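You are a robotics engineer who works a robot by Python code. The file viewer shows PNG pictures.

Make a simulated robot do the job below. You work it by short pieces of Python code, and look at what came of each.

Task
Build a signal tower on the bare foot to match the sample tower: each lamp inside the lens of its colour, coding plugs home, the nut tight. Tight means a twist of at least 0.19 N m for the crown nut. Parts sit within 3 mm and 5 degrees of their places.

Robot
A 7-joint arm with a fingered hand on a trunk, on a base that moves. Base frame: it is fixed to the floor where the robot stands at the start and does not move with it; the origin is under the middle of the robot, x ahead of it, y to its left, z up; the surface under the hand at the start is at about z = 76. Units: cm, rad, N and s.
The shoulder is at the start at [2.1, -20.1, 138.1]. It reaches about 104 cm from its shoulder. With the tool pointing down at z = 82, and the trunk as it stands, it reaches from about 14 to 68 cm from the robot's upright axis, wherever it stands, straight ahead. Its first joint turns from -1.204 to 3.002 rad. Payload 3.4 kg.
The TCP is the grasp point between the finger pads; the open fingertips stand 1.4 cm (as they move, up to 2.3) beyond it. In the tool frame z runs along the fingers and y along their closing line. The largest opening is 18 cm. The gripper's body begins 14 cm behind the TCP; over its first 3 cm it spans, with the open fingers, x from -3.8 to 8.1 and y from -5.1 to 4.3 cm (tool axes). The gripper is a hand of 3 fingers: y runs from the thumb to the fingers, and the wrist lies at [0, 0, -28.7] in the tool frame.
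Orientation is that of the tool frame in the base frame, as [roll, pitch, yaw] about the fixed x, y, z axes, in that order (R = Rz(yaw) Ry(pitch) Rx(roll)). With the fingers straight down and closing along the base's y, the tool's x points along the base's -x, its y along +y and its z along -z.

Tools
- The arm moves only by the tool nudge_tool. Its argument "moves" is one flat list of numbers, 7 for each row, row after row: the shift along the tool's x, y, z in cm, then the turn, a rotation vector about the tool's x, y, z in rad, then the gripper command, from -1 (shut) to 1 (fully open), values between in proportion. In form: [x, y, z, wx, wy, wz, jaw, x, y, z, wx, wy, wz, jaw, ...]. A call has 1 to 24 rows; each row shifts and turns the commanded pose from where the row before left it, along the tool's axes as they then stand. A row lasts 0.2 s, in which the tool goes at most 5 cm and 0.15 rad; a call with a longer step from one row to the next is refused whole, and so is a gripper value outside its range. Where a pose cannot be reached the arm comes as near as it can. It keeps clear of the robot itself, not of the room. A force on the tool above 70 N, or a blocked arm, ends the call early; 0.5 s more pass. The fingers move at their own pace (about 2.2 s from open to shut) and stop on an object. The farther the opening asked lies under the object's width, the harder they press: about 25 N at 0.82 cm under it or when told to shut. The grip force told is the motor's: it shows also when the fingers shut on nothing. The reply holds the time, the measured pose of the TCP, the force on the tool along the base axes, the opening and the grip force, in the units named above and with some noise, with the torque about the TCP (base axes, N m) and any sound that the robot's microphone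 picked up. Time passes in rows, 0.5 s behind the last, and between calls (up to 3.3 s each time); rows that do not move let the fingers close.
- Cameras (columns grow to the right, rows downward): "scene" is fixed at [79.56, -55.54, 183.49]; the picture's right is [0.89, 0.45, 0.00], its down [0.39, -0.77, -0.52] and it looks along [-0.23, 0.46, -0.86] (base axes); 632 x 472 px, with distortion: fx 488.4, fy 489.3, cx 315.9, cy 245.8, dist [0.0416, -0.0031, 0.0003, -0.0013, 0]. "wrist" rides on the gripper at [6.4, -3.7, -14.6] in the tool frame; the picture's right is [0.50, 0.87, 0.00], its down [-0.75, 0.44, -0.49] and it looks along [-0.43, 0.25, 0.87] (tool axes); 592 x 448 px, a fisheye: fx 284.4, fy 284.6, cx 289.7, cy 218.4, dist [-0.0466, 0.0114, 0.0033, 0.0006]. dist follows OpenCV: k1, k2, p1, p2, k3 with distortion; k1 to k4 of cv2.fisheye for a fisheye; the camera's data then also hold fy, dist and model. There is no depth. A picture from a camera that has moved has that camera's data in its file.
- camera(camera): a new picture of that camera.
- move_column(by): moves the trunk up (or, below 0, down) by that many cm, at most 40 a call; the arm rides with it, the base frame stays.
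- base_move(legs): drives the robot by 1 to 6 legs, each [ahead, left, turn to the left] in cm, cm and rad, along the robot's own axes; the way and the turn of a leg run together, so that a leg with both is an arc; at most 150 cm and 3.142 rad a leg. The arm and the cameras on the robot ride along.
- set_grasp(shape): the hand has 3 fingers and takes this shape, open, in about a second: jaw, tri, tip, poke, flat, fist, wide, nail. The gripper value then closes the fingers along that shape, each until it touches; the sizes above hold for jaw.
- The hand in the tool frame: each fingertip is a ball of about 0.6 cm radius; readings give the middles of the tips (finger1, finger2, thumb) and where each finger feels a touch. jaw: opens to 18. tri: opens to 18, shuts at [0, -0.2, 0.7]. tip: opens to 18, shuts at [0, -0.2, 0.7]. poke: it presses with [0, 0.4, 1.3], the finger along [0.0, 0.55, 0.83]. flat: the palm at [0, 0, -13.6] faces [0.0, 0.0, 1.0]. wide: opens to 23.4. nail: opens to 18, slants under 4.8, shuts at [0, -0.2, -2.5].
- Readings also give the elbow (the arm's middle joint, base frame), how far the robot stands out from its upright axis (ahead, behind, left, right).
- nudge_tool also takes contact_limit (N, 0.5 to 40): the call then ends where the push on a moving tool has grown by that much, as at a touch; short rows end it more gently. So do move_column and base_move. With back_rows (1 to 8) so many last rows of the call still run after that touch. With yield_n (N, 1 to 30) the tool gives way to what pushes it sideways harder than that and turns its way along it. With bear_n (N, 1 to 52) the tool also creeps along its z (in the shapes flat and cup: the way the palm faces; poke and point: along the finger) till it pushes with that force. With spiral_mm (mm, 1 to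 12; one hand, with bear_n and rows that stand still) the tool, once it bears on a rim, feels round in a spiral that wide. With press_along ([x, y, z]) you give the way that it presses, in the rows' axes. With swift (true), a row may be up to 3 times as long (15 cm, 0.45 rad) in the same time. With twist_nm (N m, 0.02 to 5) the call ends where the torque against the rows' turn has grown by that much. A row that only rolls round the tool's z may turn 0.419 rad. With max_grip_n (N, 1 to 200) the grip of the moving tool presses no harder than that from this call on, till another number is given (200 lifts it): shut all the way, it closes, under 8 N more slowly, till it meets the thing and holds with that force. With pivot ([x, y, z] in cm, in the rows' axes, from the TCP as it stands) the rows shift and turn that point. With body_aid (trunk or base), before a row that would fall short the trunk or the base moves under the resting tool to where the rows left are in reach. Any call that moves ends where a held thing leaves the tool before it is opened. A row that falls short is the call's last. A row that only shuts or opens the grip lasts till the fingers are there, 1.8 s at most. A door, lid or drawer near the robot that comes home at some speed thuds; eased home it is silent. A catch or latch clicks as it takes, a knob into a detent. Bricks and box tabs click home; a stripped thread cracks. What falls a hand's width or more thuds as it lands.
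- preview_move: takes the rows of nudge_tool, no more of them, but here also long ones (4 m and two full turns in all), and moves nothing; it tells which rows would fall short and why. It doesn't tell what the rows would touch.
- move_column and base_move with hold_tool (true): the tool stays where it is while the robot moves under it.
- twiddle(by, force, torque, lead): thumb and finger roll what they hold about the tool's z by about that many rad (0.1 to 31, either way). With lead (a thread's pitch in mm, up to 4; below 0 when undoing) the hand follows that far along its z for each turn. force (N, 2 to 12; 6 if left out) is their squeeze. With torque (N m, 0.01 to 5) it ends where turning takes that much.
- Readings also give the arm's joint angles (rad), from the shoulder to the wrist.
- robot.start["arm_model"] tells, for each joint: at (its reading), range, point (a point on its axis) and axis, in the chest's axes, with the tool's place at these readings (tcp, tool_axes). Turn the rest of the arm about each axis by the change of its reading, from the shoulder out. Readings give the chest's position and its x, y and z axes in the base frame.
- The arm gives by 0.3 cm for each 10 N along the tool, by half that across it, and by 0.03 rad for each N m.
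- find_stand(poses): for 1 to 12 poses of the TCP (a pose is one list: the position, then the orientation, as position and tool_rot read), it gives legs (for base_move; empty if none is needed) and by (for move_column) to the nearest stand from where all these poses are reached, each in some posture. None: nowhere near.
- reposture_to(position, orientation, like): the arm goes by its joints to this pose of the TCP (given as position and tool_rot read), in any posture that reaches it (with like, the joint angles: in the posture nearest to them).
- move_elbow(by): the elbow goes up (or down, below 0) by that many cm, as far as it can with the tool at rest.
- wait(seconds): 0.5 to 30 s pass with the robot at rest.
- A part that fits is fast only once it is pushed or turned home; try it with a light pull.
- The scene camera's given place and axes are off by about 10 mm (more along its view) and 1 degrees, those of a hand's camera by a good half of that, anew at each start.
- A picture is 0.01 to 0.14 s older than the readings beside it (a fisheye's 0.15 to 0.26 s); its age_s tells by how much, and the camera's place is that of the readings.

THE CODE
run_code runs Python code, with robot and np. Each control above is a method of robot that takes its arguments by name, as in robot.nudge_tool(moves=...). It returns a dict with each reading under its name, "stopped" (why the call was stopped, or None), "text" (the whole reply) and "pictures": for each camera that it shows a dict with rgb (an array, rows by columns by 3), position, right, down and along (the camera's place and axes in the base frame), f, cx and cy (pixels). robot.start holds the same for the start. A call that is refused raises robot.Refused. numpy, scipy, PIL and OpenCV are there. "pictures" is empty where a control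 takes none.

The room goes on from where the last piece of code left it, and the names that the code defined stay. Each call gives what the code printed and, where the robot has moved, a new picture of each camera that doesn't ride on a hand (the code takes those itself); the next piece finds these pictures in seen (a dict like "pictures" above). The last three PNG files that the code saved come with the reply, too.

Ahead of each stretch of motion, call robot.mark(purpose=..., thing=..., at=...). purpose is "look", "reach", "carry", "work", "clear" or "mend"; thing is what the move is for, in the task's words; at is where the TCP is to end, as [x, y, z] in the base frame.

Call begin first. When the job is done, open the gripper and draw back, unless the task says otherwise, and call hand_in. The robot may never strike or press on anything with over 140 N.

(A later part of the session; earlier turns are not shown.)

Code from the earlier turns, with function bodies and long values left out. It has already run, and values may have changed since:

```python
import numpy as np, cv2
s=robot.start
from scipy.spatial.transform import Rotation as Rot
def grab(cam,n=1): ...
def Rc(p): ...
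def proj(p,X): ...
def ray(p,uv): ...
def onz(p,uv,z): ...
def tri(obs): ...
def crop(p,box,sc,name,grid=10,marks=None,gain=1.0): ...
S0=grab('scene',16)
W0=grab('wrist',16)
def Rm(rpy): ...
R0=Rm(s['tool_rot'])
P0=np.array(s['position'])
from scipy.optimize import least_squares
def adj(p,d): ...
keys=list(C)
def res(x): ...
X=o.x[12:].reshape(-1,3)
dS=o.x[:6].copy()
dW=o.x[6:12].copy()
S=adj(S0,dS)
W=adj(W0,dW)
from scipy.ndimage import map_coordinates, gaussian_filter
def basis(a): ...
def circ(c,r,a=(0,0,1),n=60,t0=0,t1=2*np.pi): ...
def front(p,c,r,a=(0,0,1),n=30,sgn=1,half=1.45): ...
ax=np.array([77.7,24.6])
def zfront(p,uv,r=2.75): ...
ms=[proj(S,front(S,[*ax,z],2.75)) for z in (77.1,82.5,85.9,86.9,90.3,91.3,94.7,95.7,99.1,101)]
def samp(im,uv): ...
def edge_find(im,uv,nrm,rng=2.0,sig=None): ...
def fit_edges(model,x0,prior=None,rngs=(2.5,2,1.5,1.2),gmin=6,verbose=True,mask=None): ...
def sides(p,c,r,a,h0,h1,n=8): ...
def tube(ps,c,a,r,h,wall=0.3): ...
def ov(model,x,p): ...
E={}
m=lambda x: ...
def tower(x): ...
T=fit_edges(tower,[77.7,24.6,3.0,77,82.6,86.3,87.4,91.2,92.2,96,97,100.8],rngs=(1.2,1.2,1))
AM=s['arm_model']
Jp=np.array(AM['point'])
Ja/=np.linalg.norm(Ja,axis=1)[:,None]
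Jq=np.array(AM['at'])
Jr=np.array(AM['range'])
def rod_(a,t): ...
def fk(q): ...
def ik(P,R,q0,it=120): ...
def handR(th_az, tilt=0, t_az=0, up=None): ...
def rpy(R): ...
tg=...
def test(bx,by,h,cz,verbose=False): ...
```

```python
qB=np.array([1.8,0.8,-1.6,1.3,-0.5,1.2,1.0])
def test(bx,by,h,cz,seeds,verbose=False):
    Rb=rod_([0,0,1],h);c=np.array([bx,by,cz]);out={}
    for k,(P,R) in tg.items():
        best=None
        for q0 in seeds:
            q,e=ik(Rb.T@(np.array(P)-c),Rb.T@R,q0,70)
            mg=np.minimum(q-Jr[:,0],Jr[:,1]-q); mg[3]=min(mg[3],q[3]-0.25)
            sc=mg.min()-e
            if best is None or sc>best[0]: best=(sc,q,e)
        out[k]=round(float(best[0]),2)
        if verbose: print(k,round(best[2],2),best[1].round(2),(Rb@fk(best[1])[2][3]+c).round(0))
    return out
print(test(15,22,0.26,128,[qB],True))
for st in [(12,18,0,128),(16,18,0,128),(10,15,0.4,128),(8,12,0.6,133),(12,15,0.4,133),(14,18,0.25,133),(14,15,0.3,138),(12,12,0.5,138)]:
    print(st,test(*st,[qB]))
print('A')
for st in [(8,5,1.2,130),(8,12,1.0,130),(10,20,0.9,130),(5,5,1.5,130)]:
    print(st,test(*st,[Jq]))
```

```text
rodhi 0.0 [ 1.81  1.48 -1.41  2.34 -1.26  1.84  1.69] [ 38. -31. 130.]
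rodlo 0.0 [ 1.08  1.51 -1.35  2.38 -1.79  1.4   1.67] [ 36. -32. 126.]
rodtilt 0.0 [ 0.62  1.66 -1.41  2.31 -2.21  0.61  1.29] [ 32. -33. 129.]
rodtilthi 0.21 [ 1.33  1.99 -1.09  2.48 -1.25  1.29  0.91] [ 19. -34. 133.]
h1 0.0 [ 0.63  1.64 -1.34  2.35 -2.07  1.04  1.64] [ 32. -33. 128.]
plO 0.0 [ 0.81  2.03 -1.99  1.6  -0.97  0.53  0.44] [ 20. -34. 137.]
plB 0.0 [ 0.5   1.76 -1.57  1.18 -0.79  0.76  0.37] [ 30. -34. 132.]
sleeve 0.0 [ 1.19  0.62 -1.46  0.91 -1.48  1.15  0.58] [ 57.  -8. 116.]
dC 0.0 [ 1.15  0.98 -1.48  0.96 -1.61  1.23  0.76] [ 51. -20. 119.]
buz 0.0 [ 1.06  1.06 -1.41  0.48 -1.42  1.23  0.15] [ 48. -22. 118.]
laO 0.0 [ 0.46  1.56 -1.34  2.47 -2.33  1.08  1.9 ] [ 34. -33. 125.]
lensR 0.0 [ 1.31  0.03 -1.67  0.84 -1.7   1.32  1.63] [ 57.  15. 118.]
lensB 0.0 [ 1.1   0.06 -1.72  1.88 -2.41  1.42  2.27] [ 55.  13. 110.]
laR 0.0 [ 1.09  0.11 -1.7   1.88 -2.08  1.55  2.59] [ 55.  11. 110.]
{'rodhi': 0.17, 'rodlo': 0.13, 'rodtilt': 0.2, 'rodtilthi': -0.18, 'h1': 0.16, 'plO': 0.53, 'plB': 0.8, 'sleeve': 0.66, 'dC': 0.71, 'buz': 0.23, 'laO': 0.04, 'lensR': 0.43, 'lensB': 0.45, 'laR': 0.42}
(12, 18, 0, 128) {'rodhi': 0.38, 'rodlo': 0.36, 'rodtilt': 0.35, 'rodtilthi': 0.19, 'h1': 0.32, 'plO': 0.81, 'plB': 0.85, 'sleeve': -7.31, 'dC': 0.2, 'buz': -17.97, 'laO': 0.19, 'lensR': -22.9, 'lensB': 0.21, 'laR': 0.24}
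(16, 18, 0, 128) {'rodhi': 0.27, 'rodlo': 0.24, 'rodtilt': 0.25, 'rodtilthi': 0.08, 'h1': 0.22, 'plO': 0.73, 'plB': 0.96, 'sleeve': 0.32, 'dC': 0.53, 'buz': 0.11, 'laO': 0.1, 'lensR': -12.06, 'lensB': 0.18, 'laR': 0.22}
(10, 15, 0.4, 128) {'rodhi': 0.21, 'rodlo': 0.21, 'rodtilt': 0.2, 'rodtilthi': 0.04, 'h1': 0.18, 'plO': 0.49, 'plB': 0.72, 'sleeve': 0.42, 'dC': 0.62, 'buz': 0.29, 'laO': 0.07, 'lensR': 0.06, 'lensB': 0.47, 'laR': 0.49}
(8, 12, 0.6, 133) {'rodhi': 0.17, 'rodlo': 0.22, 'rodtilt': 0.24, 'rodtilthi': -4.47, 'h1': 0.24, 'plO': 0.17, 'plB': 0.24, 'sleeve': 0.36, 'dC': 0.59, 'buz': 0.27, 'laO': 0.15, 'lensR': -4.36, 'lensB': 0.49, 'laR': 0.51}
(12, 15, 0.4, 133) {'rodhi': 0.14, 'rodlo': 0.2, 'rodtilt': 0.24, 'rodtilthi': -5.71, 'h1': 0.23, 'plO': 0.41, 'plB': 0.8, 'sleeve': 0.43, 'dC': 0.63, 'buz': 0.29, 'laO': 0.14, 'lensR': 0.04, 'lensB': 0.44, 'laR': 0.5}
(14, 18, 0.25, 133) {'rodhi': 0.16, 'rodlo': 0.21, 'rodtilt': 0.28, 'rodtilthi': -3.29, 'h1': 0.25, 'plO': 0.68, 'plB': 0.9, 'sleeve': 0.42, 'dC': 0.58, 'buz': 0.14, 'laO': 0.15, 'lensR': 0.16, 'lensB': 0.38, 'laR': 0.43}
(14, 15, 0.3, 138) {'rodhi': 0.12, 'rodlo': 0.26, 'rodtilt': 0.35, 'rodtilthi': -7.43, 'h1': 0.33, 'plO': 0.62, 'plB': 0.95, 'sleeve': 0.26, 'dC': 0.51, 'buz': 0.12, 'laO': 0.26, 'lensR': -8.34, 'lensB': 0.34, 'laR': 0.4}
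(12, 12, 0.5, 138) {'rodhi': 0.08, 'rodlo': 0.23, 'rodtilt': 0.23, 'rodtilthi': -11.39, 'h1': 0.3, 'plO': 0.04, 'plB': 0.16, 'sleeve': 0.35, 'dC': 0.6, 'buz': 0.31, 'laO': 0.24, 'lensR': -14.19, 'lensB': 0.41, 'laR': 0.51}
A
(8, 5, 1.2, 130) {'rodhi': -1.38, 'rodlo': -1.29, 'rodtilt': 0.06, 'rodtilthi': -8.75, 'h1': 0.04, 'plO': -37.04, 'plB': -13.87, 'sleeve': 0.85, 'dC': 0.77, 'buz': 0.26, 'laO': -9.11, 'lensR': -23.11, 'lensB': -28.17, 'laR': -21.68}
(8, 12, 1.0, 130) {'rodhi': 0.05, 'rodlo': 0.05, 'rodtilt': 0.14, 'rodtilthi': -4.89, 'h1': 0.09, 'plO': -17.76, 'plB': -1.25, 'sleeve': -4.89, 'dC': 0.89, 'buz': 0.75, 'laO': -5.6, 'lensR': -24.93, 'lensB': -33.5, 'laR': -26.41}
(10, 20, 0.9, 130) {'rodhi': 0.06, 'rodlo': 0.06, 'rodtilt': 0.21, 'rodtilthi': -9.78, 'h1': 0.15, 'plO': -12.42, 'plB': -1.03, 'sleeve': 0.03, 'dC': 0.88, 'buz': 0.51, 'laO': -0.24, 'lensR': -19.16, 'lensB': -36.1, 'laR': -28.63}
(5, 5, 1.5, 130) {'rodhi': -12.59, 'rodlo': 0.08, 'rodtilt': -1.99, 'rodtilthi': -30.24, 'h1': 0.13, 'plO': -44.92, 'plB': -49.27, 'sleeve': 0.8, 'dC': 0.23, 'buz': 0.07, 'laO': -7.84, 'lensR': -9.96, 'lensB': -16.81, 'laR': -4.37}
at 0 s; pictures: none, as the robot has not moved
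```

```python
print('wheel',onz(W,(359,73),5).round(1),onz(W,(417,118),5).round(1),onz(W,(402,9),5).round(1),'knee',onz(W,(379,84),22).round(1))
# column radius at table height
for z in (50,76,100):
    print(z,proj(W,[[0.3,0.4,z]]).round(1),proj(S,[[0.3,0.4,z]]).round(1))
ms=[proj(S,circ([0.3,0.4,z],r)) for z,r in ((50,9),(76,9),(100,8))]+[proj(S,[[25.9,-23.3,0],[25.9,24,0],[-25.3,-23.3,0],[-25.3,24,0]])]
crop(S0,(60,40,300,350),4,'a.png',grid=20,gain=1.4,marks=ms)
tg['rodtilt']=([47.6,1.4,80],handR(120,21,0)); tg['rodtilthi']=([47.6,1.4,108],handR(120,21,0)); tg['rodhi']=([47.6,1.4,108],handR(330))
tg['lensG']=([59.8,38,80],handR(330));tg['lensO']=([48.5,32.8,80],handR(330));tg['laB']=([61.3,7.2,78],handR(330));tg['plR']=([56.8,7.9,78],handR(330));tg['dD']=([44.4,-48,78],handR(330))
print(test(16,19,0.15,135,[qB],True))
```

```text
wheel [[ 20.6 -19.2   5. ]] [[21.5 17.4  5. ]] [[-20.8 -19.1   5. ]] knee [[ 21.8 -13.3  22. ]]
50 [[464.8  67.1]] [[192.2 233.2]]
76 [[515.   73.1]] [[169.3 183.2]]
100 [[586.   87.4]] [[140.1 119.8]]
rodhi 0.0 [ 1.62  1.29 -1.58  2.39 -1.53  1.58  1.77] [ 40. -33. 136.]
rodlo 0.0 [ 1.05  1.23 -1.49  2.28 -1.97  1.38  1.76] [ 40. -33. 128.]
rodtilt 0.0 [ 0.93  1.01 -1.56  1.77 -1.72  1.34 -1.19] [ 44. -28. 122.]
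rodtilthi 0.0 [ 1.61  1.18 -1.69  2.09 -1.27  1.67 -1.03] [ 43. -31. 136.]
h1 0.0 [ 0.58  1.34 -1.35  2.22 -2.23  1.14  1.68] [ 33. -35. 126.]
plO 0.0 [ 0.31  1.8  -1.63  1.59 -0.9   0.33  0.48] [ 24. -38. 141.]
plB 0.0 [ 0.42  1.56 -1.35  1.13 -1.05  0.76  0.54] [ 28. -38. 132.]
sleeve 0.0 [ 1.12  0.33 -1.47  0.62 -1.5   1.09  0.46] [ 56.  -4. 119.]
dC 0.0 [ 1.1   0.72 -1.51  0.78 -1.64  1.15  0.73] [ 51. -19. 121.]
buz 0.0 [ 1.04  0.78 -1.44  0.26 -1.41  1.15  0.09] [ 50. -21. 121.]
laO 0.0 [ 0.37  1.27 -1.29  2.31 -2.45  1.19  1.84] [ 32. -34. 122.]
lensR 0.0 [ 1.16 -0.31 -1.6   0.37 -1.8   1.24  1.4 ] [ 51.  20. 121.]
lensB 0.0 [ 0.97 -0.09 -1.79  1.65 -2.51  1.31  2.16] [ 50.  11. 113.]
laR 0.0 [ 0.95 -0.03 -1.74  1.65 -2.2   1.49  2.44] [ 51.   9. 112.]
lensG 0.0 [ 1.18  0.11 -1.72  1.23 -1.88  1.27  1.87] [ 56.   4. 120.]
lensO 0.0 [ 1.11  0.25 -1.73  1.66 -2.05  1.35  2.18] [ 55.  -1. 118.]
laB 0.0 [ 1.03  0.85 -1.58  1.67 -1.98  1.2   1.57] [ 48. -23. 121.]
plR 0.0 [ 0.98  0.88 -1.57  1.8  -2.06  1.22  1.68] [ 47. -24. 120.]
dD 0.0 [ 0.24  1.67 -1.46  1.28 -0.75  0.53 -0.21] [ 27. -38. 136.]
{'rodhi': 0.13, 'rodlo': 0.23, 'rodtilt': 0.67, 'rodtilthi': 0.34, 'h1': 0.29, 'plO': 0.77, 'plB': 0.88, 'sleeve': 0.37, 'dC': 0.53, 'buz': 0.01, 'laO': 0.2, 'lensR': 0.09, 'lensB': 0.31, 'laR': 0.37, 'lensG': 0.51, 'lensO': 0.65, 'laB': 0.81, 'plR': 0.72, 'dD': 0.89}
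at 0 s; pictures: a.png
```

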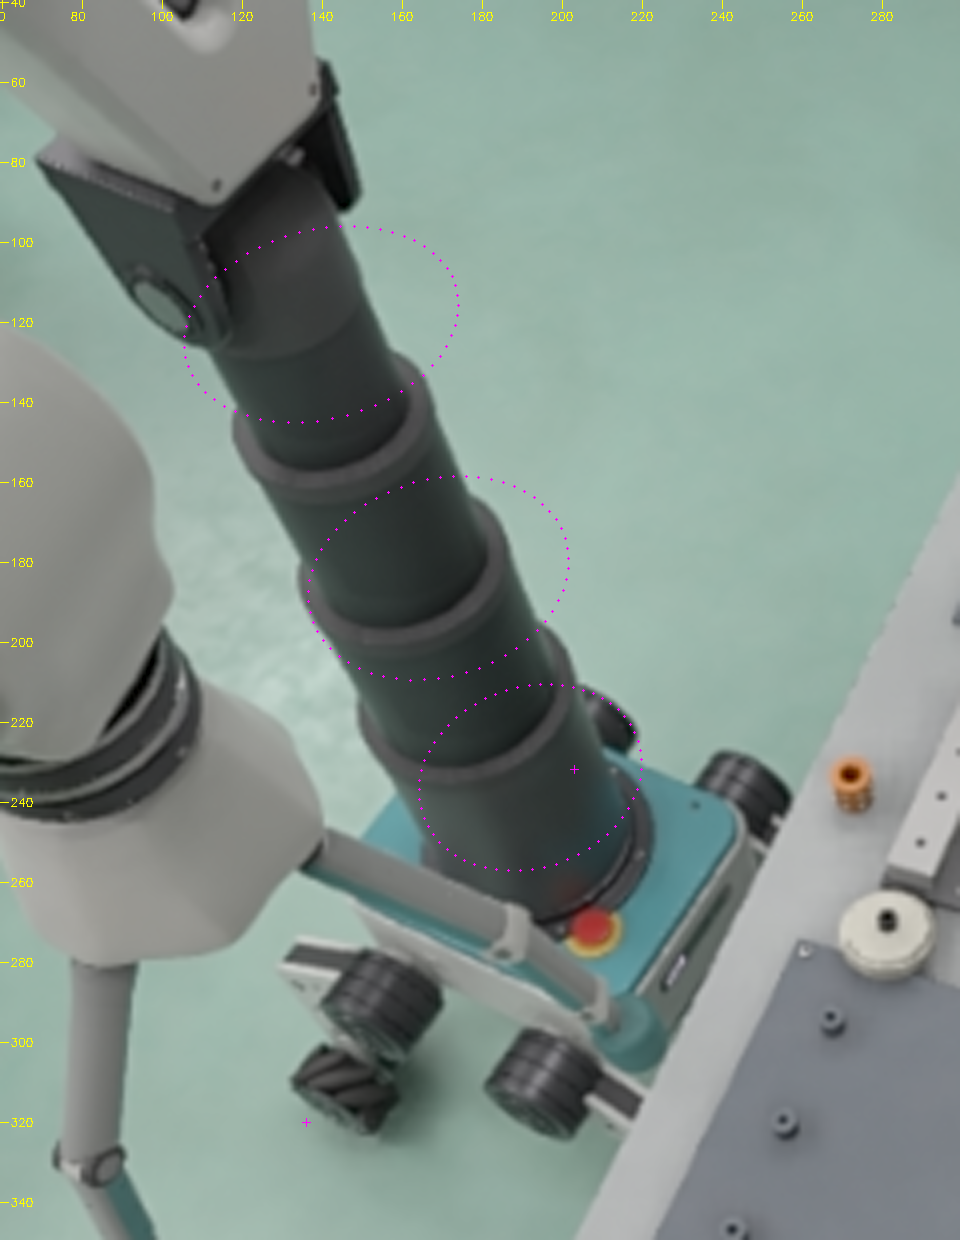

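```python
LOG=[]; VIEWS={}
def show(r,short=True):
    LOG.append(r)
    ks=['clock','position','tool_rot','contact_force','torque','grip_width','grip_force','elbow','joint angles','trunk travel left (down, up)']
    for l in r['text'].split('\n'):
        if not any(l.startswith(k) for k in ('chest axes','stands out','shape','chest position','robot x')) or not short: print(l)
    global last; last=r
VIEWS['w0']=dict(p=W0,r=s)
robot.mark(purpose='reach',thing='green coding plug',at=[56.8,-19.2,79.8])
r=robot.base_move(legs=[[17.1,17.3,0.145]])
show(r,False)
print(r.keys(), r['pictures'].keys())
def look(name,n=6):
    p=grab('wrist',n); VIEWS[name]=dict(p=p,r=last); return p
W1=look('w1',10)
crop(W1,(0,0,592,448),2,'a.png',grid=50)
```

```text
clock: 2.5
position: [65.14, -16.59, 121.57]
tool_rot: [3.14, -0.002, -3.002]
contact_force: [-0.4, -0.1, -1.1]
torque: [-0.04, -0.01, 0.02]
grip_width: 17.98
grip_force: 0.2
shape: jaw
fingertips: [[8.23, 4.76, 0.72], [-8.32, 4.73, 0.67], [0.03, -9.67, 0.71]]
joint angles: [-0.281, 2.08, 0.199, 1.737, -1.107, 1.388, 1.817]
elbow: [33.57, -32.41, 155.78]
trunk travel left (down, up): [-48.7, 5.6]
robot x, y, heading: [15.53, 18.76, 0.138]
stands out: [53.2, 28.8, 26.8, 62.1]
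chest position: [16.23, 18.09, 138.03]
chest axes: [[0.99, 0.1408, -0.0036], [-0.1408, 0.99, 0.0056], [0.0043, -0.005, 1.0]]
dict_keys(['stopped', 'text', 'clock', 'position', 'tool_rot', 'contact_force', 'torque', 'grip_width', 'grip_force', 'shape', 'fingertips', 'joint angles', 'elbow', 'trunk travel left (down, up)', 'robot x, y, heading', 'stands out', 'chest position', 'chest axes', 'pictures']) dict_keys([])
at 2 s; pictures: scene, a.png
```

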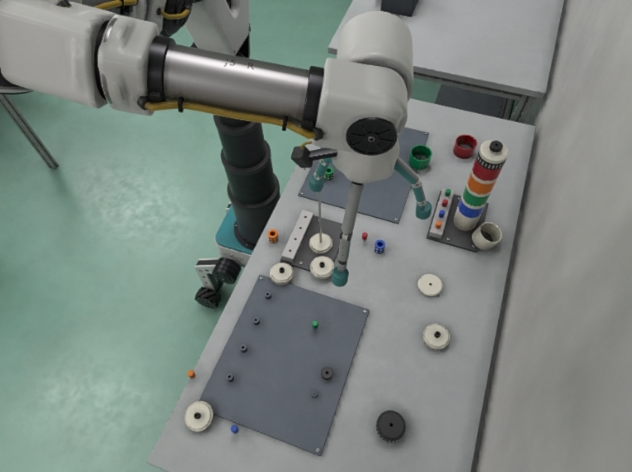

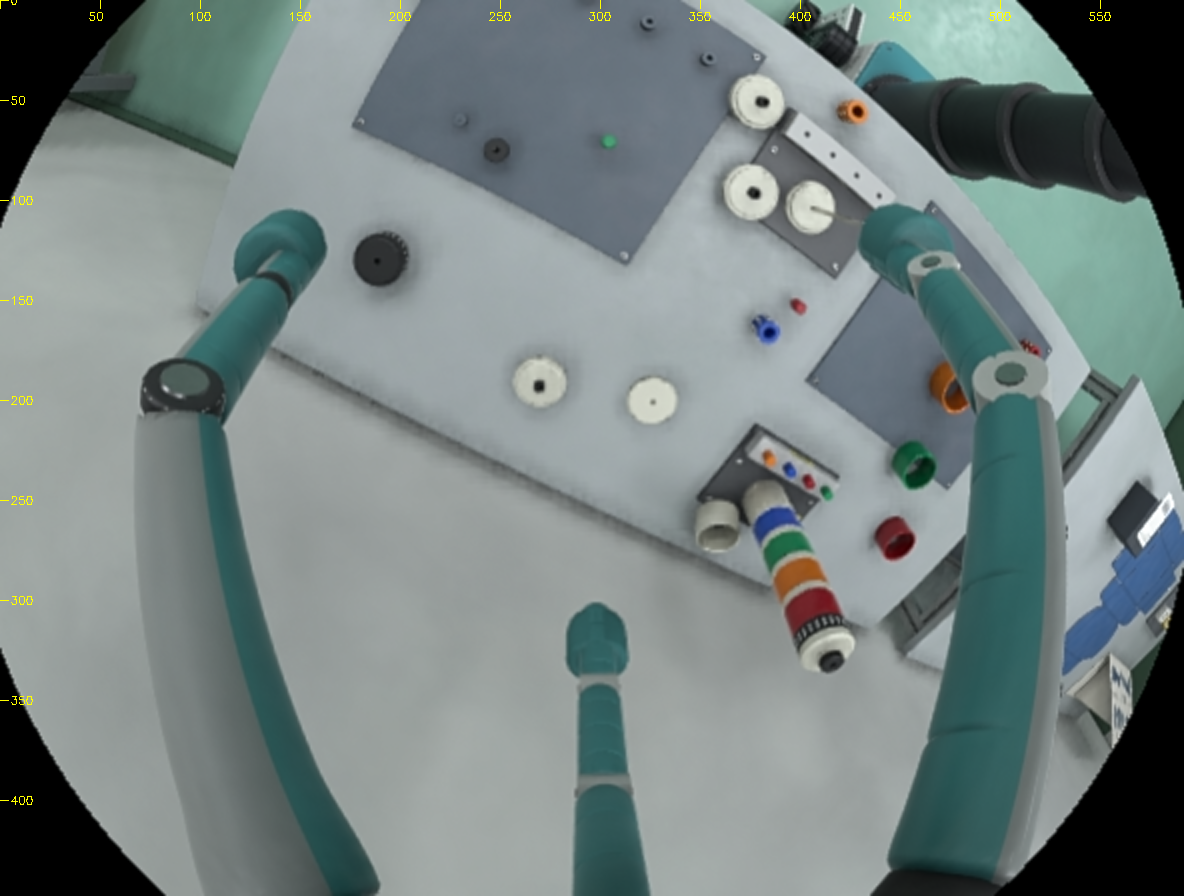

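```python
for i in range(4):
    r_=robot.camera(camera='wrist'); p=r_['pictures']['wrist']; print(p['position'],p['along'],p['right'],p['age_s'],np.abs(p['rgb']-W1['rgb']).mean().round(2), r_['taken'])
print(W1['position'],W1['along'])
R1=Rm(last['tool_rot']);P1=np.array(last['position'])
print(R1.T@(W1['position']-P1),(R1.T@Rc(W1)).T.round(4)); print(R0.T@(W0['position']-P0),(R0.T@Rc(W0)).T.round(4))
LM={k:x for k,x in zip(keys,X)}
crop(W1,(340,10,460,150),8,'a.png',marks=[proj(adj(W1,dW),x) for x in LM.values()])
crop(W1,(340,200,470,345),8,'b.png',marks=[proj(adj(W1,dW),x) for x in LM.values()])
S1=grab('scene',6)
crop(S1,(280,100,440,300),6,'c.png',marks=[proj(S,P1+np.array(last['fingertips'])@R1.T),proj(S,W1['position'])])
```

```text
[ 59.29 -21.   136.13] [ 0.3847  0.3028 -0.8719] [-0.6156  0.7881  0.0021] 0.247 6.46 
[ 59.29 -21.   136.13] [ 0.3847  0.3028 -0.8719] [-0.6156  0.7881  0.0021] 0.247 3.55 
[ 59.29 -21.   136.13] [ 0.3847  0.3028 -0.8719] [-0.6156  0.7881  0.0021] 0.247 3.45 
[ 59.29 -21.   136.13] [ 0.3847  0.3028 -0.8719] [-0.6156  0.7881  0.0021] 0.247 5.26 
[ 59.29 -21.   136.13] [ 0.3847  0.3028 -0.8719]
[  6.43580906  -3.52996229 -14.55279795] [[ 0.5     0.8661  0.0003]
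 [-0.7546  0.4358 -0.4904]
 [-0.4248  0.2449  0.8714]]
[  6.52141428  -3.75556026 -14.45084852] [[ 0.5012  0.8653 -0.0027]
 [-0.7546  0.4355 -0.491 ]
 [-0.4237  0.2481  0.8712]]
at 2 s; pictures: a.png, b.png, c.png
```

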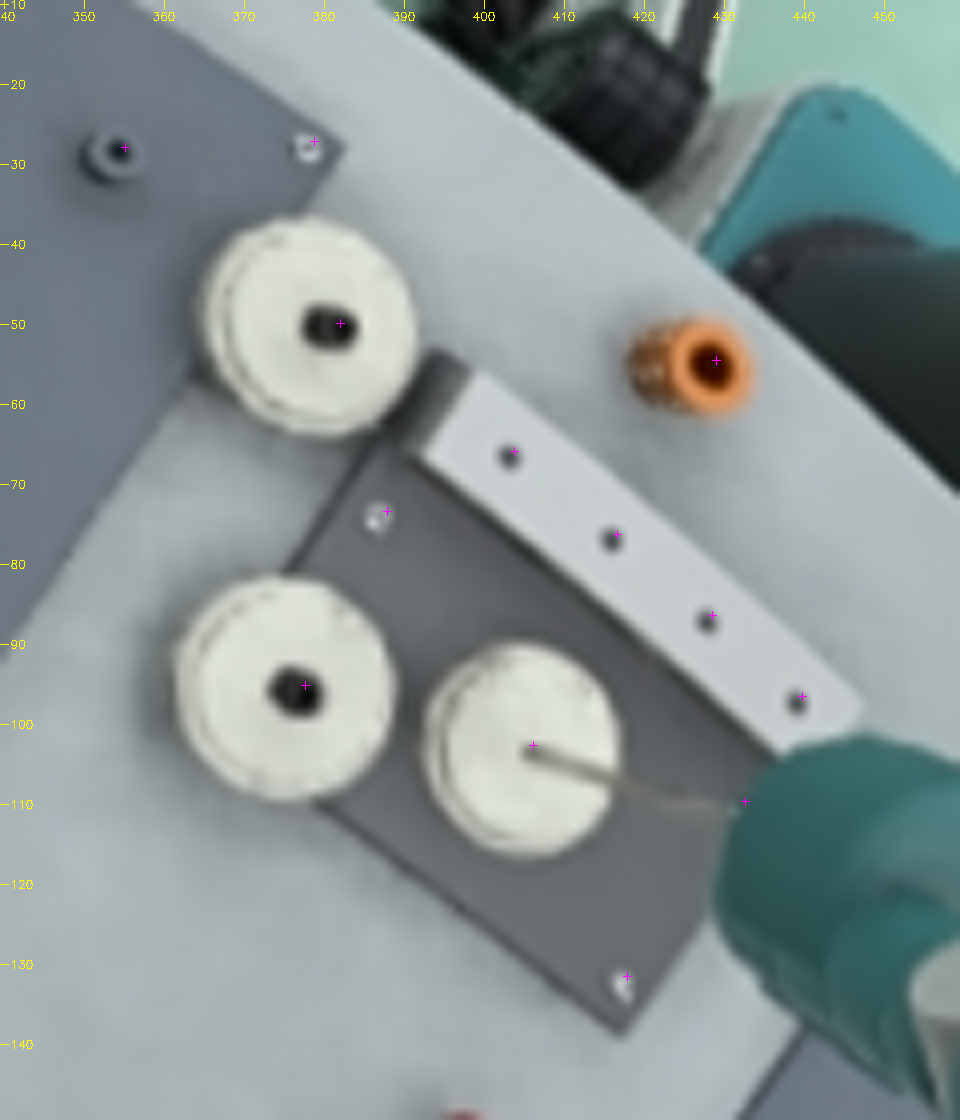

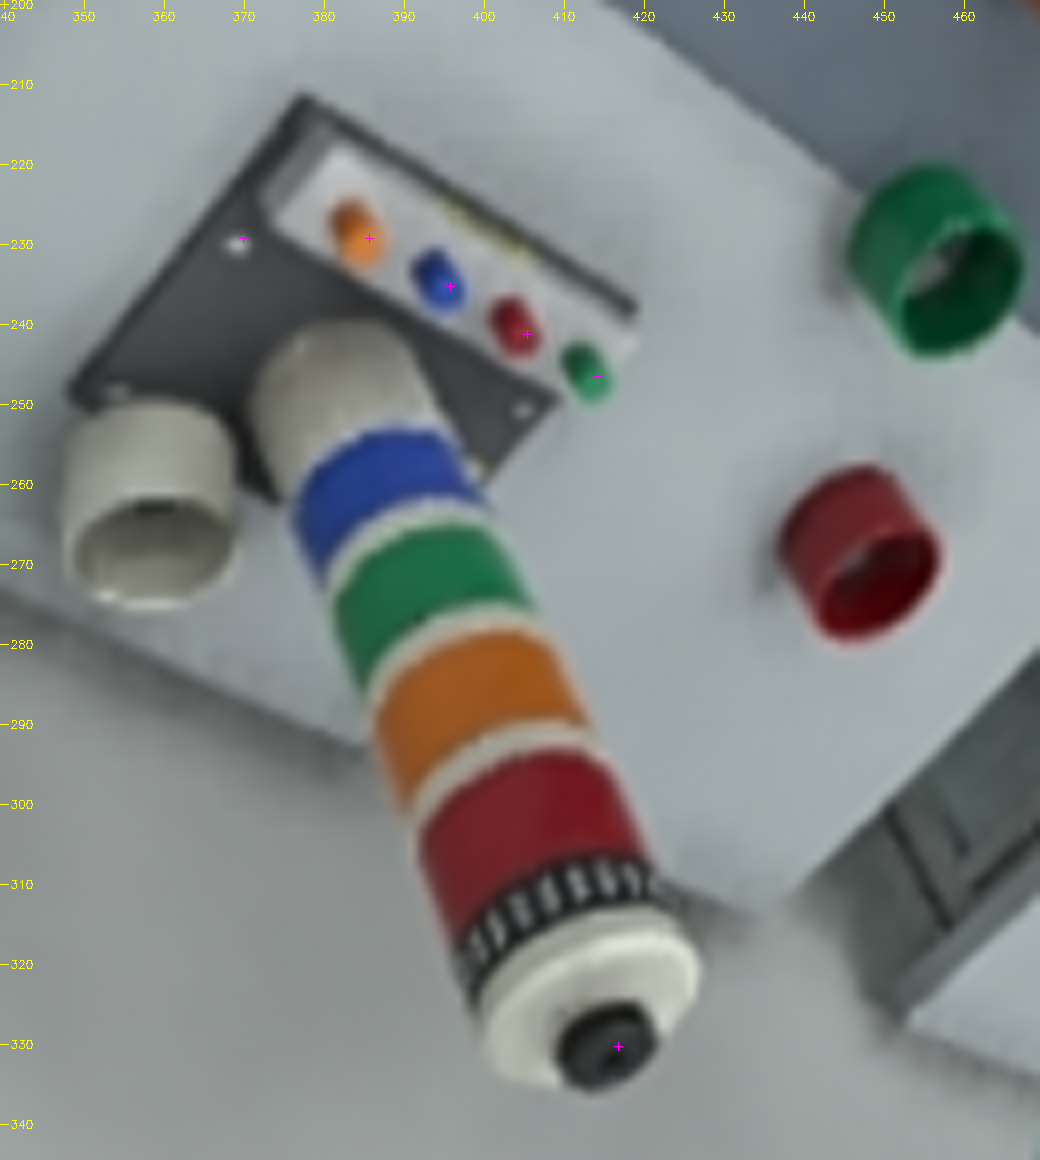

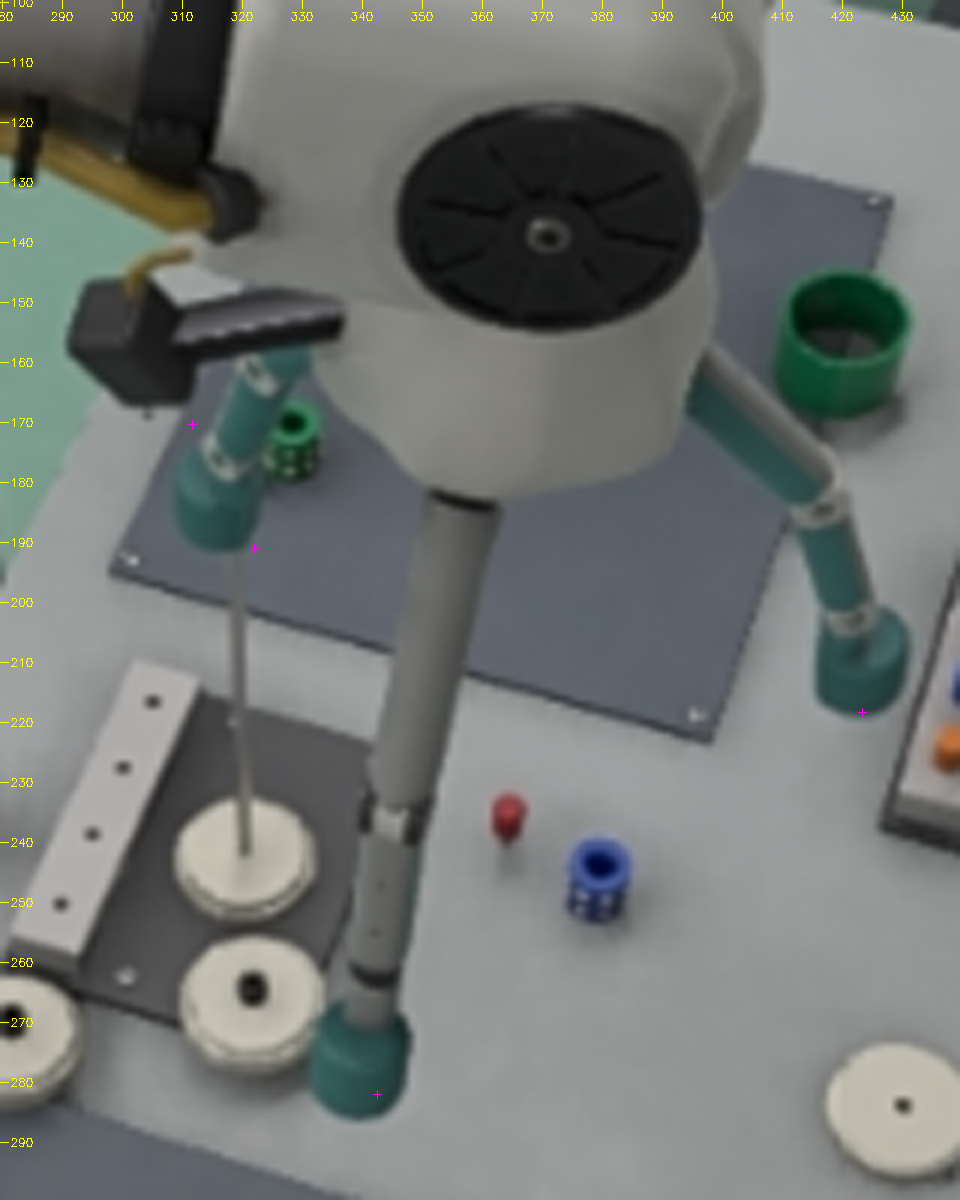

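```python
from scipy.spatial.transform import Slerp
# nominal mount of the wrist camera in the tool frame
_al=np.array([-0.4254,0.2456,0.8710]);_al/=np.linalg.norm(_al);_ri=np.array([0.5,np.sqrt(0.75),0]);_do=np.cross(_al,_ri)
MR=np.c_[_ri,_do,_al]; MP=np.array([6.41,-3.70,-14.58])
def orth(R):
    u,_,v=np.linalg.svd(R); return u@v
def toolpose(p):
    R=orth(Rc(p))@MR.T; return p['position']-R@MP,R
def now():
    return toolpose(robot.camera(camera='wrist')['pictures']['wrist'])
JAW=[1.0]
def plan(wps,vmax=4.0,wmax=0.12,acc=1.0,start=None,vend=None,blend=6.0,jaw0=None):
    """wps: list of (P,R or None,jaw or None). Smooth rows through rounded corners."""
    P0_,R0_=start if start is not None else now()
    Ps=[np.array(P0_,float)];Rs=[R0_];Js=[JAW[0] if jaw0 is None else jaw0]
    for w in wps:
        Ps.append(np.array(w[0],float)); Rs.append(Rs[-1] if len(w)<2 or w[1] is None else w[1]); Js.append(Js[-1] if len(w)<3 or w[2] is None else w[2])
    L=[max(np.linalg.norm(Ps[i+1]-Ps[i]),np.linalg.norm(Rot.from_matrix(Rs[i].T@Rs[i+1]).as_rotvec())*vmax/wmax,1e-3) for i in range(len(wps))]
    sK=np.r_[0,np.cumsum(L)]; sl=Slerp(sK,Rot.from_matrix(np.array(Rs))); Ps=np.array(Ps)
    lin=lambda t:np.array([np.interp(t,sK,Ps[:,k]) for k in range(3)])
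    def pos(t):
        for i in range(1,len(sK)-1):
            b=min(blend,0.5*L[i-1],0.5*L[i])
            if abs(t-sK[i])<b:
                u=(t-sK[i]+b)/(2*b); return (1-u)**2*lin(sK[i]-b)+2*u*(1-u)*Ps[i]+u*u*lin(sK[i]+b)
        return lin(t)
    ve=vend or acc; n=1
    while True:
        k=np.arange(n); v=np.minimum(np.minimum(acc*(k+1),ve+acc*0.7*(n-1-k)),vmax)
        if v.sum()>=sK[-1]: break
        n+=1
    ts=np.minimum(np.cumsum(v)*sK[-1]/v.sum(),sK[-1])
    rows=[];Pp,Rp=Ps[0],Rs[0];poses=[]
    for t in ts:
        Pn=pos(t);Rn=sl(t).as_matrix()
        rows.append([*(Rp.T@(Pn-Pp)),*Rot.from_matrix(Rp.T@Rn).as_rotvec(),float(np.clip(np.interp(t,sK,Js),-1,1))]); Pp,Rp=Pn,Rn; poses.append((Pn,Rn))
    return np.array(rows),poses
def flat(rows): return [round(float(v),5) for v in np.array(rows).ravel()]
def prev(wps,**k):
    rows,_=plan(wps,**k)
    if len(rows)>24:
        k=dict(k); k.update(vmax=12,wmax=0.36,acc=4); rows,_=plan(wps,**k)
    print(len(rows),'rows:',robot.preview_move(moves=flat(rows))['text'])
print(now()[0],last['position'])
prev([([56.8,-19.2,80],handR(285)),([56.8,-19.2,88],),([40.7,6,88],),([40.7,6,81],)])
prev([([56.8,-19.2,90],handR(285)),([60,10,100],),([39,50,85],)])
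prev([([56.8,-19.2,90],handR(285)),([84,12,90],handR(350))])
def tochest(P,R,r=None):
    r=r or last; Rb=orth(np.array(r['chest axes']).T); c=np.array(r['chest position']); return Rb.T@(np.array(P)-c),Rb.T@R
def armpts(q,r=None):
    r=r or last; Rb=orth(np.array(r['chest axes']).T); c=np.array(r['chest position']); p,R,pts,_=fk(q); return Rb@p+c,Rb@R,pts@Rb.T+c
qg,e=ik(*tochest([56.8,-19.2,97],handR(285)),qB); print(qg.round(2),e)
for t in np.linspace(0,1,9):
    p,R,pts=armpts(np.array(last['joint angles'])*(1-t)+t*qg); print(p.round(1),R[:,2].round(2),pts[3].round(0))
```

```text
[ 65.08318656 -16.43701267 121.53641798] [65.14, -16.59, 121.57]
10 rows: would fall short: row 8, 9, 10 (row 8: joint 1, 7 at its end (1 is at the shoulder); short by 6.7 cm and 0.0 rad; another posture of the arm reaches the last pose; with body_aid the robot looks for a place from which the rows are in reach)
fingertips at the last pose, as now bent (base frame): [[31.4, 8.4, 80.4], [47.4, 12.7, 80.4], [43.2, -3.4, 80.4]]
12 rows: would fall short: row 7, 8, 9, 10, 11, 12 (row 7: joint 1, 2 at its end (1 is at the shoulder); short by 1.7 cm and 0.0 rad; another posture of the arm reaches the last pose; with body_aid the robot looks for a place from which the rows are in reach)
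fingertips at the last pose, as now bent (base frame): [[29.7, 52.4, 84.4], [45.7, 56.7, 84.4], [41.4, 40.6, 84.4]]
23 rows: would fall short: row 16, 17, 18, 19, 20, 21, 22, 23 (row 16: joint 1, 2 at its end (1 is at the shoulder); short by 1.4 cm and 0.035 rad; another posture of the arm reaches the last pose; with body_aid the robot looks for a place from which the rows are in reach)
fingertips at the last pose, as now bent (base frame): [[77.8, 4.6, 89.5], [80.7, 20.9, 89.5], [93.4, 10.3, 89.5]]
[ 0.8   1.57 -1.13  1.92 -1.69  1.25  1.81] 2.3212651676069288e-14
[ 64.8 -15.9 121.9] [-0.   -0.01 -1.  ] [ 34. -33. 156.]
[ 63.4 -20.1 119.6] [ 0.01 -0.02 -1.  ] [ 31. -34. 154.]
[ 61.8 -23.2 116.7] [ 0.01 -0.03 -1.  ] [ 29. -36. 152.]
[ 60.2 -25.  113.3] [ 0.01 -0.03 -1.  ] [ 28. -37. 150.]
[ 58.9 -25.6 109.8] [ 0.   -0.02 -1.  ] [ 27. -38. 147.]
[ 57.9 -25.1 106.2] [-0.   -0.01 -1.  ] [ 26. -38. 144.]
[ 57.2 -23.7 102.8] [-0.01 -0.   -1.  ] [ 27. -39. 142.]
[ 56.9 -21.7  99.7] [-0.01  0.   -1.  ] [ 28. -39. 139.]
[ 56.8 -19.2  97. ] [ 0.  0. -1.] [ 29. -38. 137.]
at 2 s; pictures: scene
```

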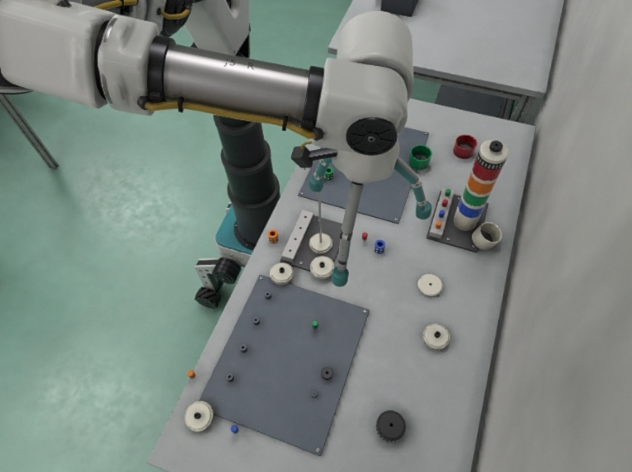

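```python
Pt=[56.8,-19.2,95];Rt=handR(335)
def ik_el(P,R,q0,j2):
    f=lambda q:np.r_[(fk(q)[0]-P)/30,Rot.from_matrix(R@fk(q)[1].T).as_rotvec(),0.05*(q[1]-j2)]
    return least_squares(f,q0).x
qg=ik_el(*tochest(Pt,Rt),qg,1.3); print(qg.round(2))
for t in np.linspace(0,1,7):
    p,R,pts=armpts(np.array(last['joint angles'])*(1-t)+t*qg); print(p.round(1),R[:,2].round(2),pts[3].round(0))
```

```text
[ 2.59  1.3  -3.18  1.9  -1.53  0.92  0.96]
[ 64.8 -15.9 121.9] [-0.   -0.01 -1.  ] [ 34. -33. 156.]
[ 61.  -24.7 116.9] [ 0.04  0.06 -1.  ] [ 26. -37. 152.]
[ 58.1 -24.8 108.6] [ 0.04  0.18 -0.98] [ 23. -39. 145.]
[ 57.3 -18.9 101.2] [ 0.01  0.28 -0.96] [ 25. -39. 139.]
[ 57.3 -13.   96.6] [-0.02  0.28 -0.96] [ 29. -38. 137.]
[ 57.2 -12.5  94.5] [-0.04  0.18 -0.98] [ 33. -37. 139.]
[ 56.8 -19.2  95. ] [ 0.  0. -1.] [ 34. -36. 145.]
at 2 s; pictures: none, as the robot has not moved
```

```python
def ik_ez(P,R,q0,ez):
    Pc,Rc_=tochest(P,R); cz=last['chest position'][2]
    def f(q):
        p,Rq,pts,_=fk(q); return np.r_[(p-Pc)/30,Rot.from_matrix(Rc_@Rq.T).as_rotvec(),0.003*(pts[3][2]+cz-ez)]
    return least_squares(f,q0).x
q=np.array([0.8,1.57,-1.13,1.92,-1.69,1.25,1.0]);fam={}
for ez in (137,134,131,128,125,122,119):
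    q=ik_ez(Pt,Rt,q,ez); fam[ez]=q; print(ez,q.round(2),armpts(q)[2][3].round(0))
qg=fam[125]
for t in np.linspace(0,1,7):
    p,R,pts=armpts(np.array(last['joint angles'])*(1-t)+t*qg); print(p.round(1),R[:,2].round(2),pts[3].round(0))
```

```text
137 [ 1.17  1.56 -1.56  1.9  -1.71  1.21  0.94] [ 30. -38. 137.]
134 [-0.21  1.48 -0.1   1.9  -1.76  1.3   0.93] [ 28. -38. 134.]
131 [-0.26  1.39  0.02  1.9  -1.82  1.4   0.9 ] [ 27. -38. 131.]
128 [-0.26  1.3   0.09  1.91 -1.88  1.49  0.88] [ 26. -38. 128.]
125 [-0.25  1.21  0.14  1.91 -1.94  1.58  0.84] [ 26. -37. 125.]
122 [-0.23  1.12  0.2   1.91 -2.    1.67  0.81] [ 25. -35. 122.]
119 [-0.2   1.03  0.25  1.92 -2.07  1.76  0.76] [ 25. -34. 119.]
[ 64.8 -15.9 121.9] [-0.   -0.01 -1.  ] [ 34. -33. 156.]
[ 63.4 -18.5 117.4] [-0.01 -0.01 -1.  ] [ 33. -35. 151.]
[ 61.9 -20.3 112.8] [-0.02 -0.01 -1.  ] [ 31. -37. 146.]
[ 60.5 -21.2 108.1] [-0.02 -0.01 -1.  ] [ 30. -38. 141.]
[ 59.1 -21.3 103.5] [-0.02 -0.01 -1.  ] [ 29. -38. 135.]
[ 57.9 -20.6  99.1] [-0.01 -0.   -1.  ] [ 27. -38. 130.]
[ 56.8 -19.2  95. ] [ 0.  0. -1.] [ 26. -37. 125.]
at 2 s; pictures: none, as the robot has not moved
```

```python
qg=ik_ez(Pt,Rt,fam[125],124)
r=robot.reposture_to(position=Pt,orientation=[float(v) for v in rpy(Rt)],like=[float(v) for v in qg]); show(r)
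def look(name,n=6,skip=1):
    for i in range(skip): robot.camera(camera='wrist')
    p=grab('wrist',n); VIEWS[name]=dict(p=p,r=last); return p
W2=look('w2',8)
print(toolpose(W2)[0])
crop(W2,(0,0,592,448),2,'a.png',grid=50,marks=[proj(adj(W2,dW),x) for x in LM.values()])
```

```text
clock: 6.0
position: [56.95, -19.21, 94.99]
tool_rot: [-3.14, -0.002, -2.004]
contact_force: [0.0, 0.4, -0.4]
torque: [0.0, 0.0, 0.01]
grip_width: 17.98
grip_force: 0.1
fingertips: [[8.23, 4.76, 0.72], [-8.32, 4.73, 0.67], [0.03, -9.67, 0.71]]
joint angles: [-0.223, 1.185, 0.143, 1.929, -1.963, 1.614, 0.855]
elbow: [25.68, -36.28, 123.96]
trunk travel left (down, up): [-48.7, 5.6]
[ 56.87691576 -19.17784914  94.91034942]
at 6 s; pictures: scene, a.png
```

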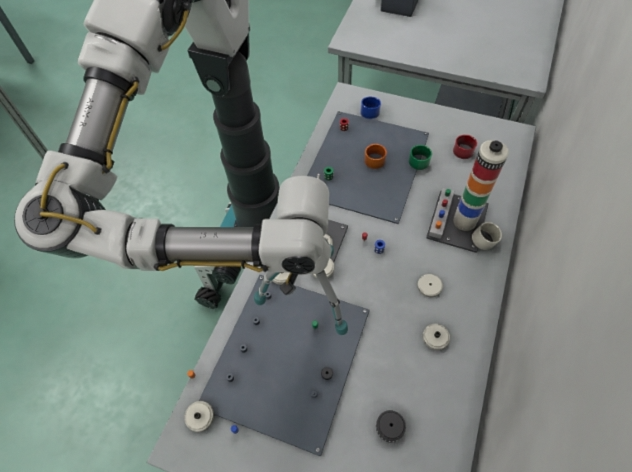

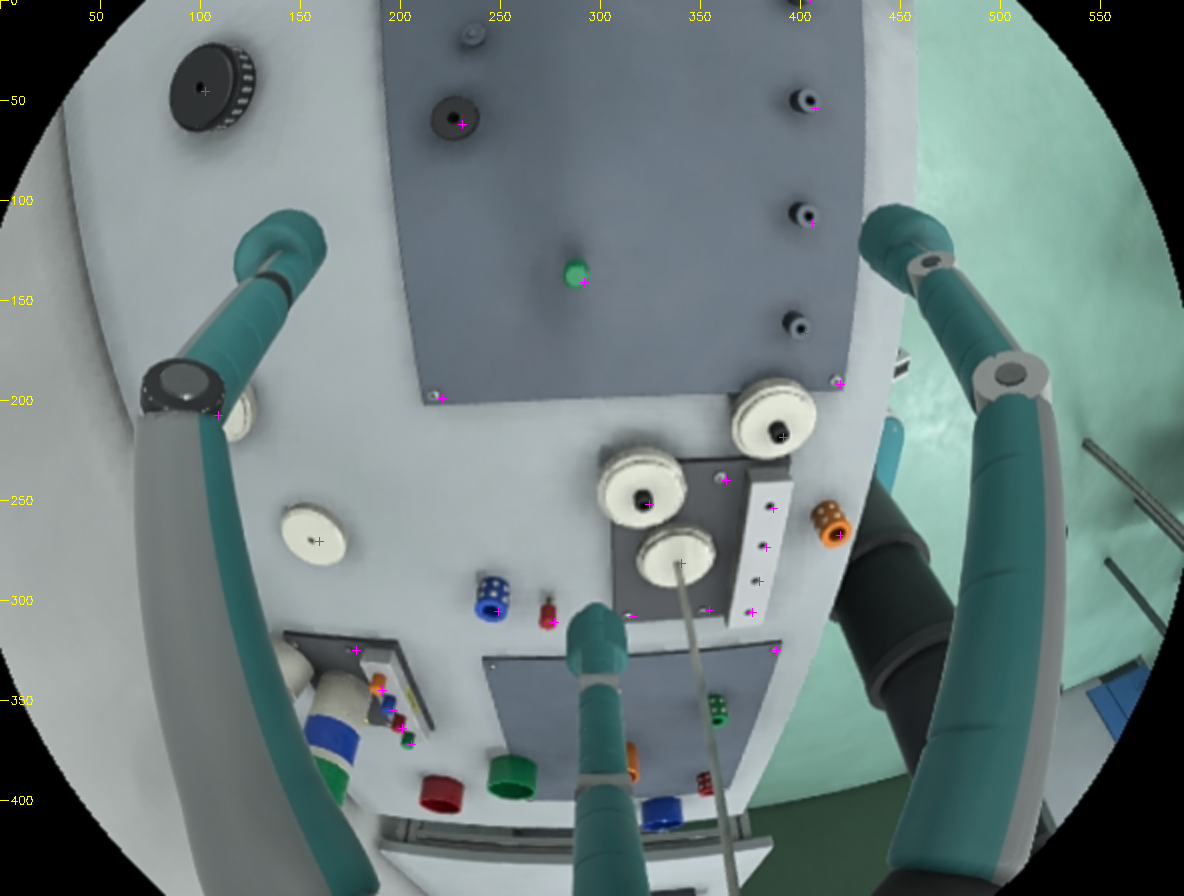

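```python
def blob(p,uv,rad,pol=-1,search=5):
    im=p['rgb'].mean(2) if pol in(-1,1) else None
    g=im*pol
    sg=max(rad*0.7,0.9); d=gaussian_filter(g,sg)-gaussian_filter(g,sg*1.7)
    H,Wd=g.shape;u,v=int(round(uv[0])),int(round(uv[1]))
    if u<search+3 or v<search+3 or u>Wd-search-4 or v>H-search-4: return None
    sub=d[v-search:v+search+1,u-search:u+search+1]; j,i=np.unravel_index(np.argmax(sub),sub.shape)
    if i in(0,2*search) or j in (0,2*search): return None
    u+=i-search;v+=j-search
    du=0.5*(d[v,u-1]-d[v,u+1])/(d[v,u-1]-2*d[v,u]+d[v,u+1]); dv=0.5*(d[v-1,u]-d[v+1,u])/(d[v-1,u]-2*d[v,u]+d[v+1,u])
    return np.array([u+du,v+dv]),d[v,u]
LT={}
for k in('h1','h2','h3','h4'):LT[k]=(-1,0.25,0.15)
for k in('p1','p2','p3','p4','nut','buz','cap'):LT[k]=(-1,0.28,0.25)
for k in('laO','laB'):LT[k]=(-1,0.55,0.35)
for k in('m1a','m1b','m1c','m2a','m2b','m2c','fs1','fs2','fs3','ss1','ss2'):LT[k]=(1,0.3,0.45)
LM['m2b']=onz(S,(395.9,218.7),76.8)[0];LM['m2c']=onz(S,(425.2,132.7),76.8)[0];LM['ss2']=onz(S,(458.2,197.6),77.07)[0]
OBS={}
def cam(name):
    return adj(S0,dS) if name=='S' else adj(VIEWS[name]['p'],dW)
def detect(name,search=3,only=None,skip=(),shift=(0,0),thr=1.2):
    p=cam(name);OBS[name]={}
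    for k,(pol,r,sg) in LT.items():
        if (only and k not in only) or k in skip: continue
        uv=proj(p,LM[k])[0]+shift; dist=np.linalg.norm(LM[k]-p['position'])
        b=blob(p,uv,r*p['f']/dist,pol,search)
        if b is None or b[1]<thr: continue
        col=samp(p['rgb'],uv[None]+np.array([[0,0],[4,0],[-4,0],[0,4],[0,-4]])).mean(0)
        if col[1]-col[0]>25 and col[2]-col[0]>20 and k!='laB' and col[2]-col[1]<8: continue   # a finger hides it
        OBS[name][k]=b[0]
    return {k:np.round(v-proj(p,LM[k])[0],1).tolist() for k,v in OBS[name].items()}
print(detect('S'));print(detect('w0'));print(detect('w1'));print(detect('w2',4,shift=(-2.5,-1.5)))
def ba(verbose=True):
    global dS,dW,S
    ks=[k for k in LT if sum(k in o_ for o_ in OBS.values())>=2]; ix={k:i for i,k in enumerate(ks)}
    data=[(n,[ix[k] for k in o_ if k in ix],np.array([o_[k] for k in o_ if k in ix]),np.array([LT[k][2] for k in o_ if k in ix])) for n,o_ in OBS.items() if any(k in ix for k in o_)]
    def parts(x):
        X=x[12:].reshape(-1,3)
        return [(proj(adj(S0,x[:6]) if n=='S' else adj(VIEWS[n]['p'],x[6:12]),X[i])-uv) for n,i,uv,sg in data]
    def res(x):
        X=x[12:].reshape(-1,3)
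        r=[(e/d[3][:,None]).ravel() for e,d in zip(parts(x),data)]+[x[:3]/1.0,x[3:6]/0.02,x[6:9]/0.5,x[9:12]/0.01]
        for g in (['m1a','m1b','m1c','m2a','m2b','m2c'],['fs1','fs2','fs3','ss1','ss2'],['h1','h2','h3','h4'],['p1','p2','p3','p4']):
            z=X[[ix[k] for k in g if k in ix],2]; r.append((z-z.mean())/0.03)
        if EXTRA: r.append(EXTRA[0](x[6:12]))
        return np.concatenate(r)
    o=least_squares(res,np.r_[dS,dW,np.array([LM[k] for k in ks]).ravel()],loss='cauchy',f_scale=1.5)
    dS=o.x[:6];dW=o.x[6:12];S=adj(S0,dS)
    for k,x in zip(ks,o.x[12:].reshape(-1,3)):LM[k]=x
    sd=np.sqrt(np.diag(np.linalg.pinv(o.jac.T@o.jac)))
    print('dS',dS.round(4),'\ndW',dW.round(4),'sd',sd[6:12].round(4))
    if verbose:
        for d,e in zip(data,parts(o.x)):
            n_=np.linalg.norm(e,axis=1); print(d[0],len(e),'med',np.median(n_).round(2),{ks[i]:round(float(v),1) for i,v in zip(d[1],n_) if v>0.8})
        for k in ks: print(k,LM[k].round(2),end='; ')
EXTRA=[]
ba()
W2=cam('w2')
crop(W2,(230,110,430,330),5,'a.png',marks=[proj(W2,LM[k]) for k in LT])
crop(W2,(232,280,290,325),16,'b.png',grid=5)
```

```text
{'h1': [0.1, 0.1], 'h2': [0.1, 0.1], 'h3': [0.0, 0.2], 'h4': [0.0, 0.1], 'p3': [-0.2, -0.1], 'p4': [-0.2, -0.3], 'nut': [-0.0, -0.1], 'buz': [-0.1, -0.1], 'cap': [-0.0, 0.1], 'laO': [-0.0, -0.1], 'laB': [0.1, -0.2], 'm1a': [-0.1, 0.6], 'm1b': [-0.2, 0.3], 'm1c': [-0.7, 0.4], 'm2a': [0.4, 0.3], 'm2b': [-0.4, 0.1], 'fs1': [0.3, 0.2], 'fs2': [0.2, 0.3], 'fs3': [0.1, 0.1], 'ss1': [-0.1, 0.1]}
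{'h1': [-0.0, -0.0], 'h2': [-0.0, 0.0], 'h3': [0.0, -0.0], 'h4': [-0.1, -0.1], 'p2': [0.1, 0.2], 'p3': [0.1, 0.2], 'p4': [0.0, 0.3], 'buz': [-0.1, -0.1], 'cap': [0.1, 0.1], 'laO': [0.2, 0.1], 'laB': [-0.0, 0.6], 'm1a': [0.0, -0.1], 'm2a': [-0.2, 0.5], 'fs1': [0.0, -0.2], 'fs3': [-0.3, 0.2], 'ss1': [0.0, -0.1]}
{'h1': [-0.7, 0.8], 'h2': [-0.7, 0.8], 'h3': [-0.6, 0.8], 'h4': [-0.7, 0.8], 'p1': [-0.8, 0.4], 'p2': [-0.9, -0.1], 'nut': [-0.9, 0.8], 'buz': [-1.2, 0.7], 'cap': [-0.9, 0.7], 'laO': [-0.4, 0.8], 'laB': [-0.6, 1.2], 'm1a': [-0.7, 1.4], 'm1b': [-1.0, 0.6], 'm1c': [-0.7, 0.0], 'm2a': [-0.9, 1.2], 'm2b': [-0.4, 0.2], 'fs1': [-1.2, 0.9], 'fs2': [-0.7, 1.0], 'ss1': [-0.7, 0.8]}
{'h1': [-2.2, -0.9], 'h2': [-2.0, -0.8], 'h3': [-2.0, -0.2], 'h4': [-2.1, -0.0], 'p1': [-1.9, -2.2], 'p2': [-1.7, -3.5], 'p3': [-2.2, -3.9], 'nut': [-4.1, -3.3], 'buz': [-3.0, -2.0], 'cap': [-3.8, -0.3], 'laO': [-1.4, -0.4], 'laB': [-3.2, 0.6], 'm1a': [-1.7, -2.8], 'm1b': [-3.0, -2.1], 'm2b': [-2.2, 0.2], 'fs1': [-2.4, -1.7], 'fs2': [-2.6, -0.5], 'fs3': [-3.1, -0.3], 'ss1': [-4.1, 0.6], 'ss2': [-2.2, -3.1]}
dS [ 0.6856  0.2998 -0.5367  0.0083 -0.0319  0.0052] 
dW [-0.6703  0.7092  0.3978  0.0015  0.0063  0.0111] sd [0.0815 0.3601 0.61   0.0019 0.0013 0.001 ]
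S 20 med 0.08 {}
w0 16 med 0.15 {}
w1 19 med 0.13 {'m1a': 0.9}
w2 19 med 0.13 {}
h1 [42.73 -4.12 78.94]; h2 [42.25 -0.53 78.94]; h3 [41.81  3.05 78.94]; h4 [41.35  6.65 78.94]; p1 [ 43.49 -16.82  78.27]; p2 [ 44.37 -23.8   78.27]; p3 [ 45.25 -30.76  78.27]; p4 [ 46.13 -37.69  78.27]; nut [ 64.75 -27.26  78.01]; buz [ 81.39 -31.05  78.68]; cap [77.23  3.61 77.08]; laO [36.1  -1.59 78.88]; laB [62.05  7.73 78.87]; m1a [ 39.24 -13.17  76.65]; m1b [65.89 -9.8  76.65]; m1c [ 69.9  -41.85  76.65]; m2a [35.96 14.63 76.65]; m2b [62.35 17.94 76.65]; fs1 [46.16 -5.14 77.  ]; fs2 [50.88  9.18 77.  ]; fs3 [44.5   8.41 77.  ]; ss1 [76.67 17.85 77.  ];
at 6 s; pictures: a.png, b.png
```

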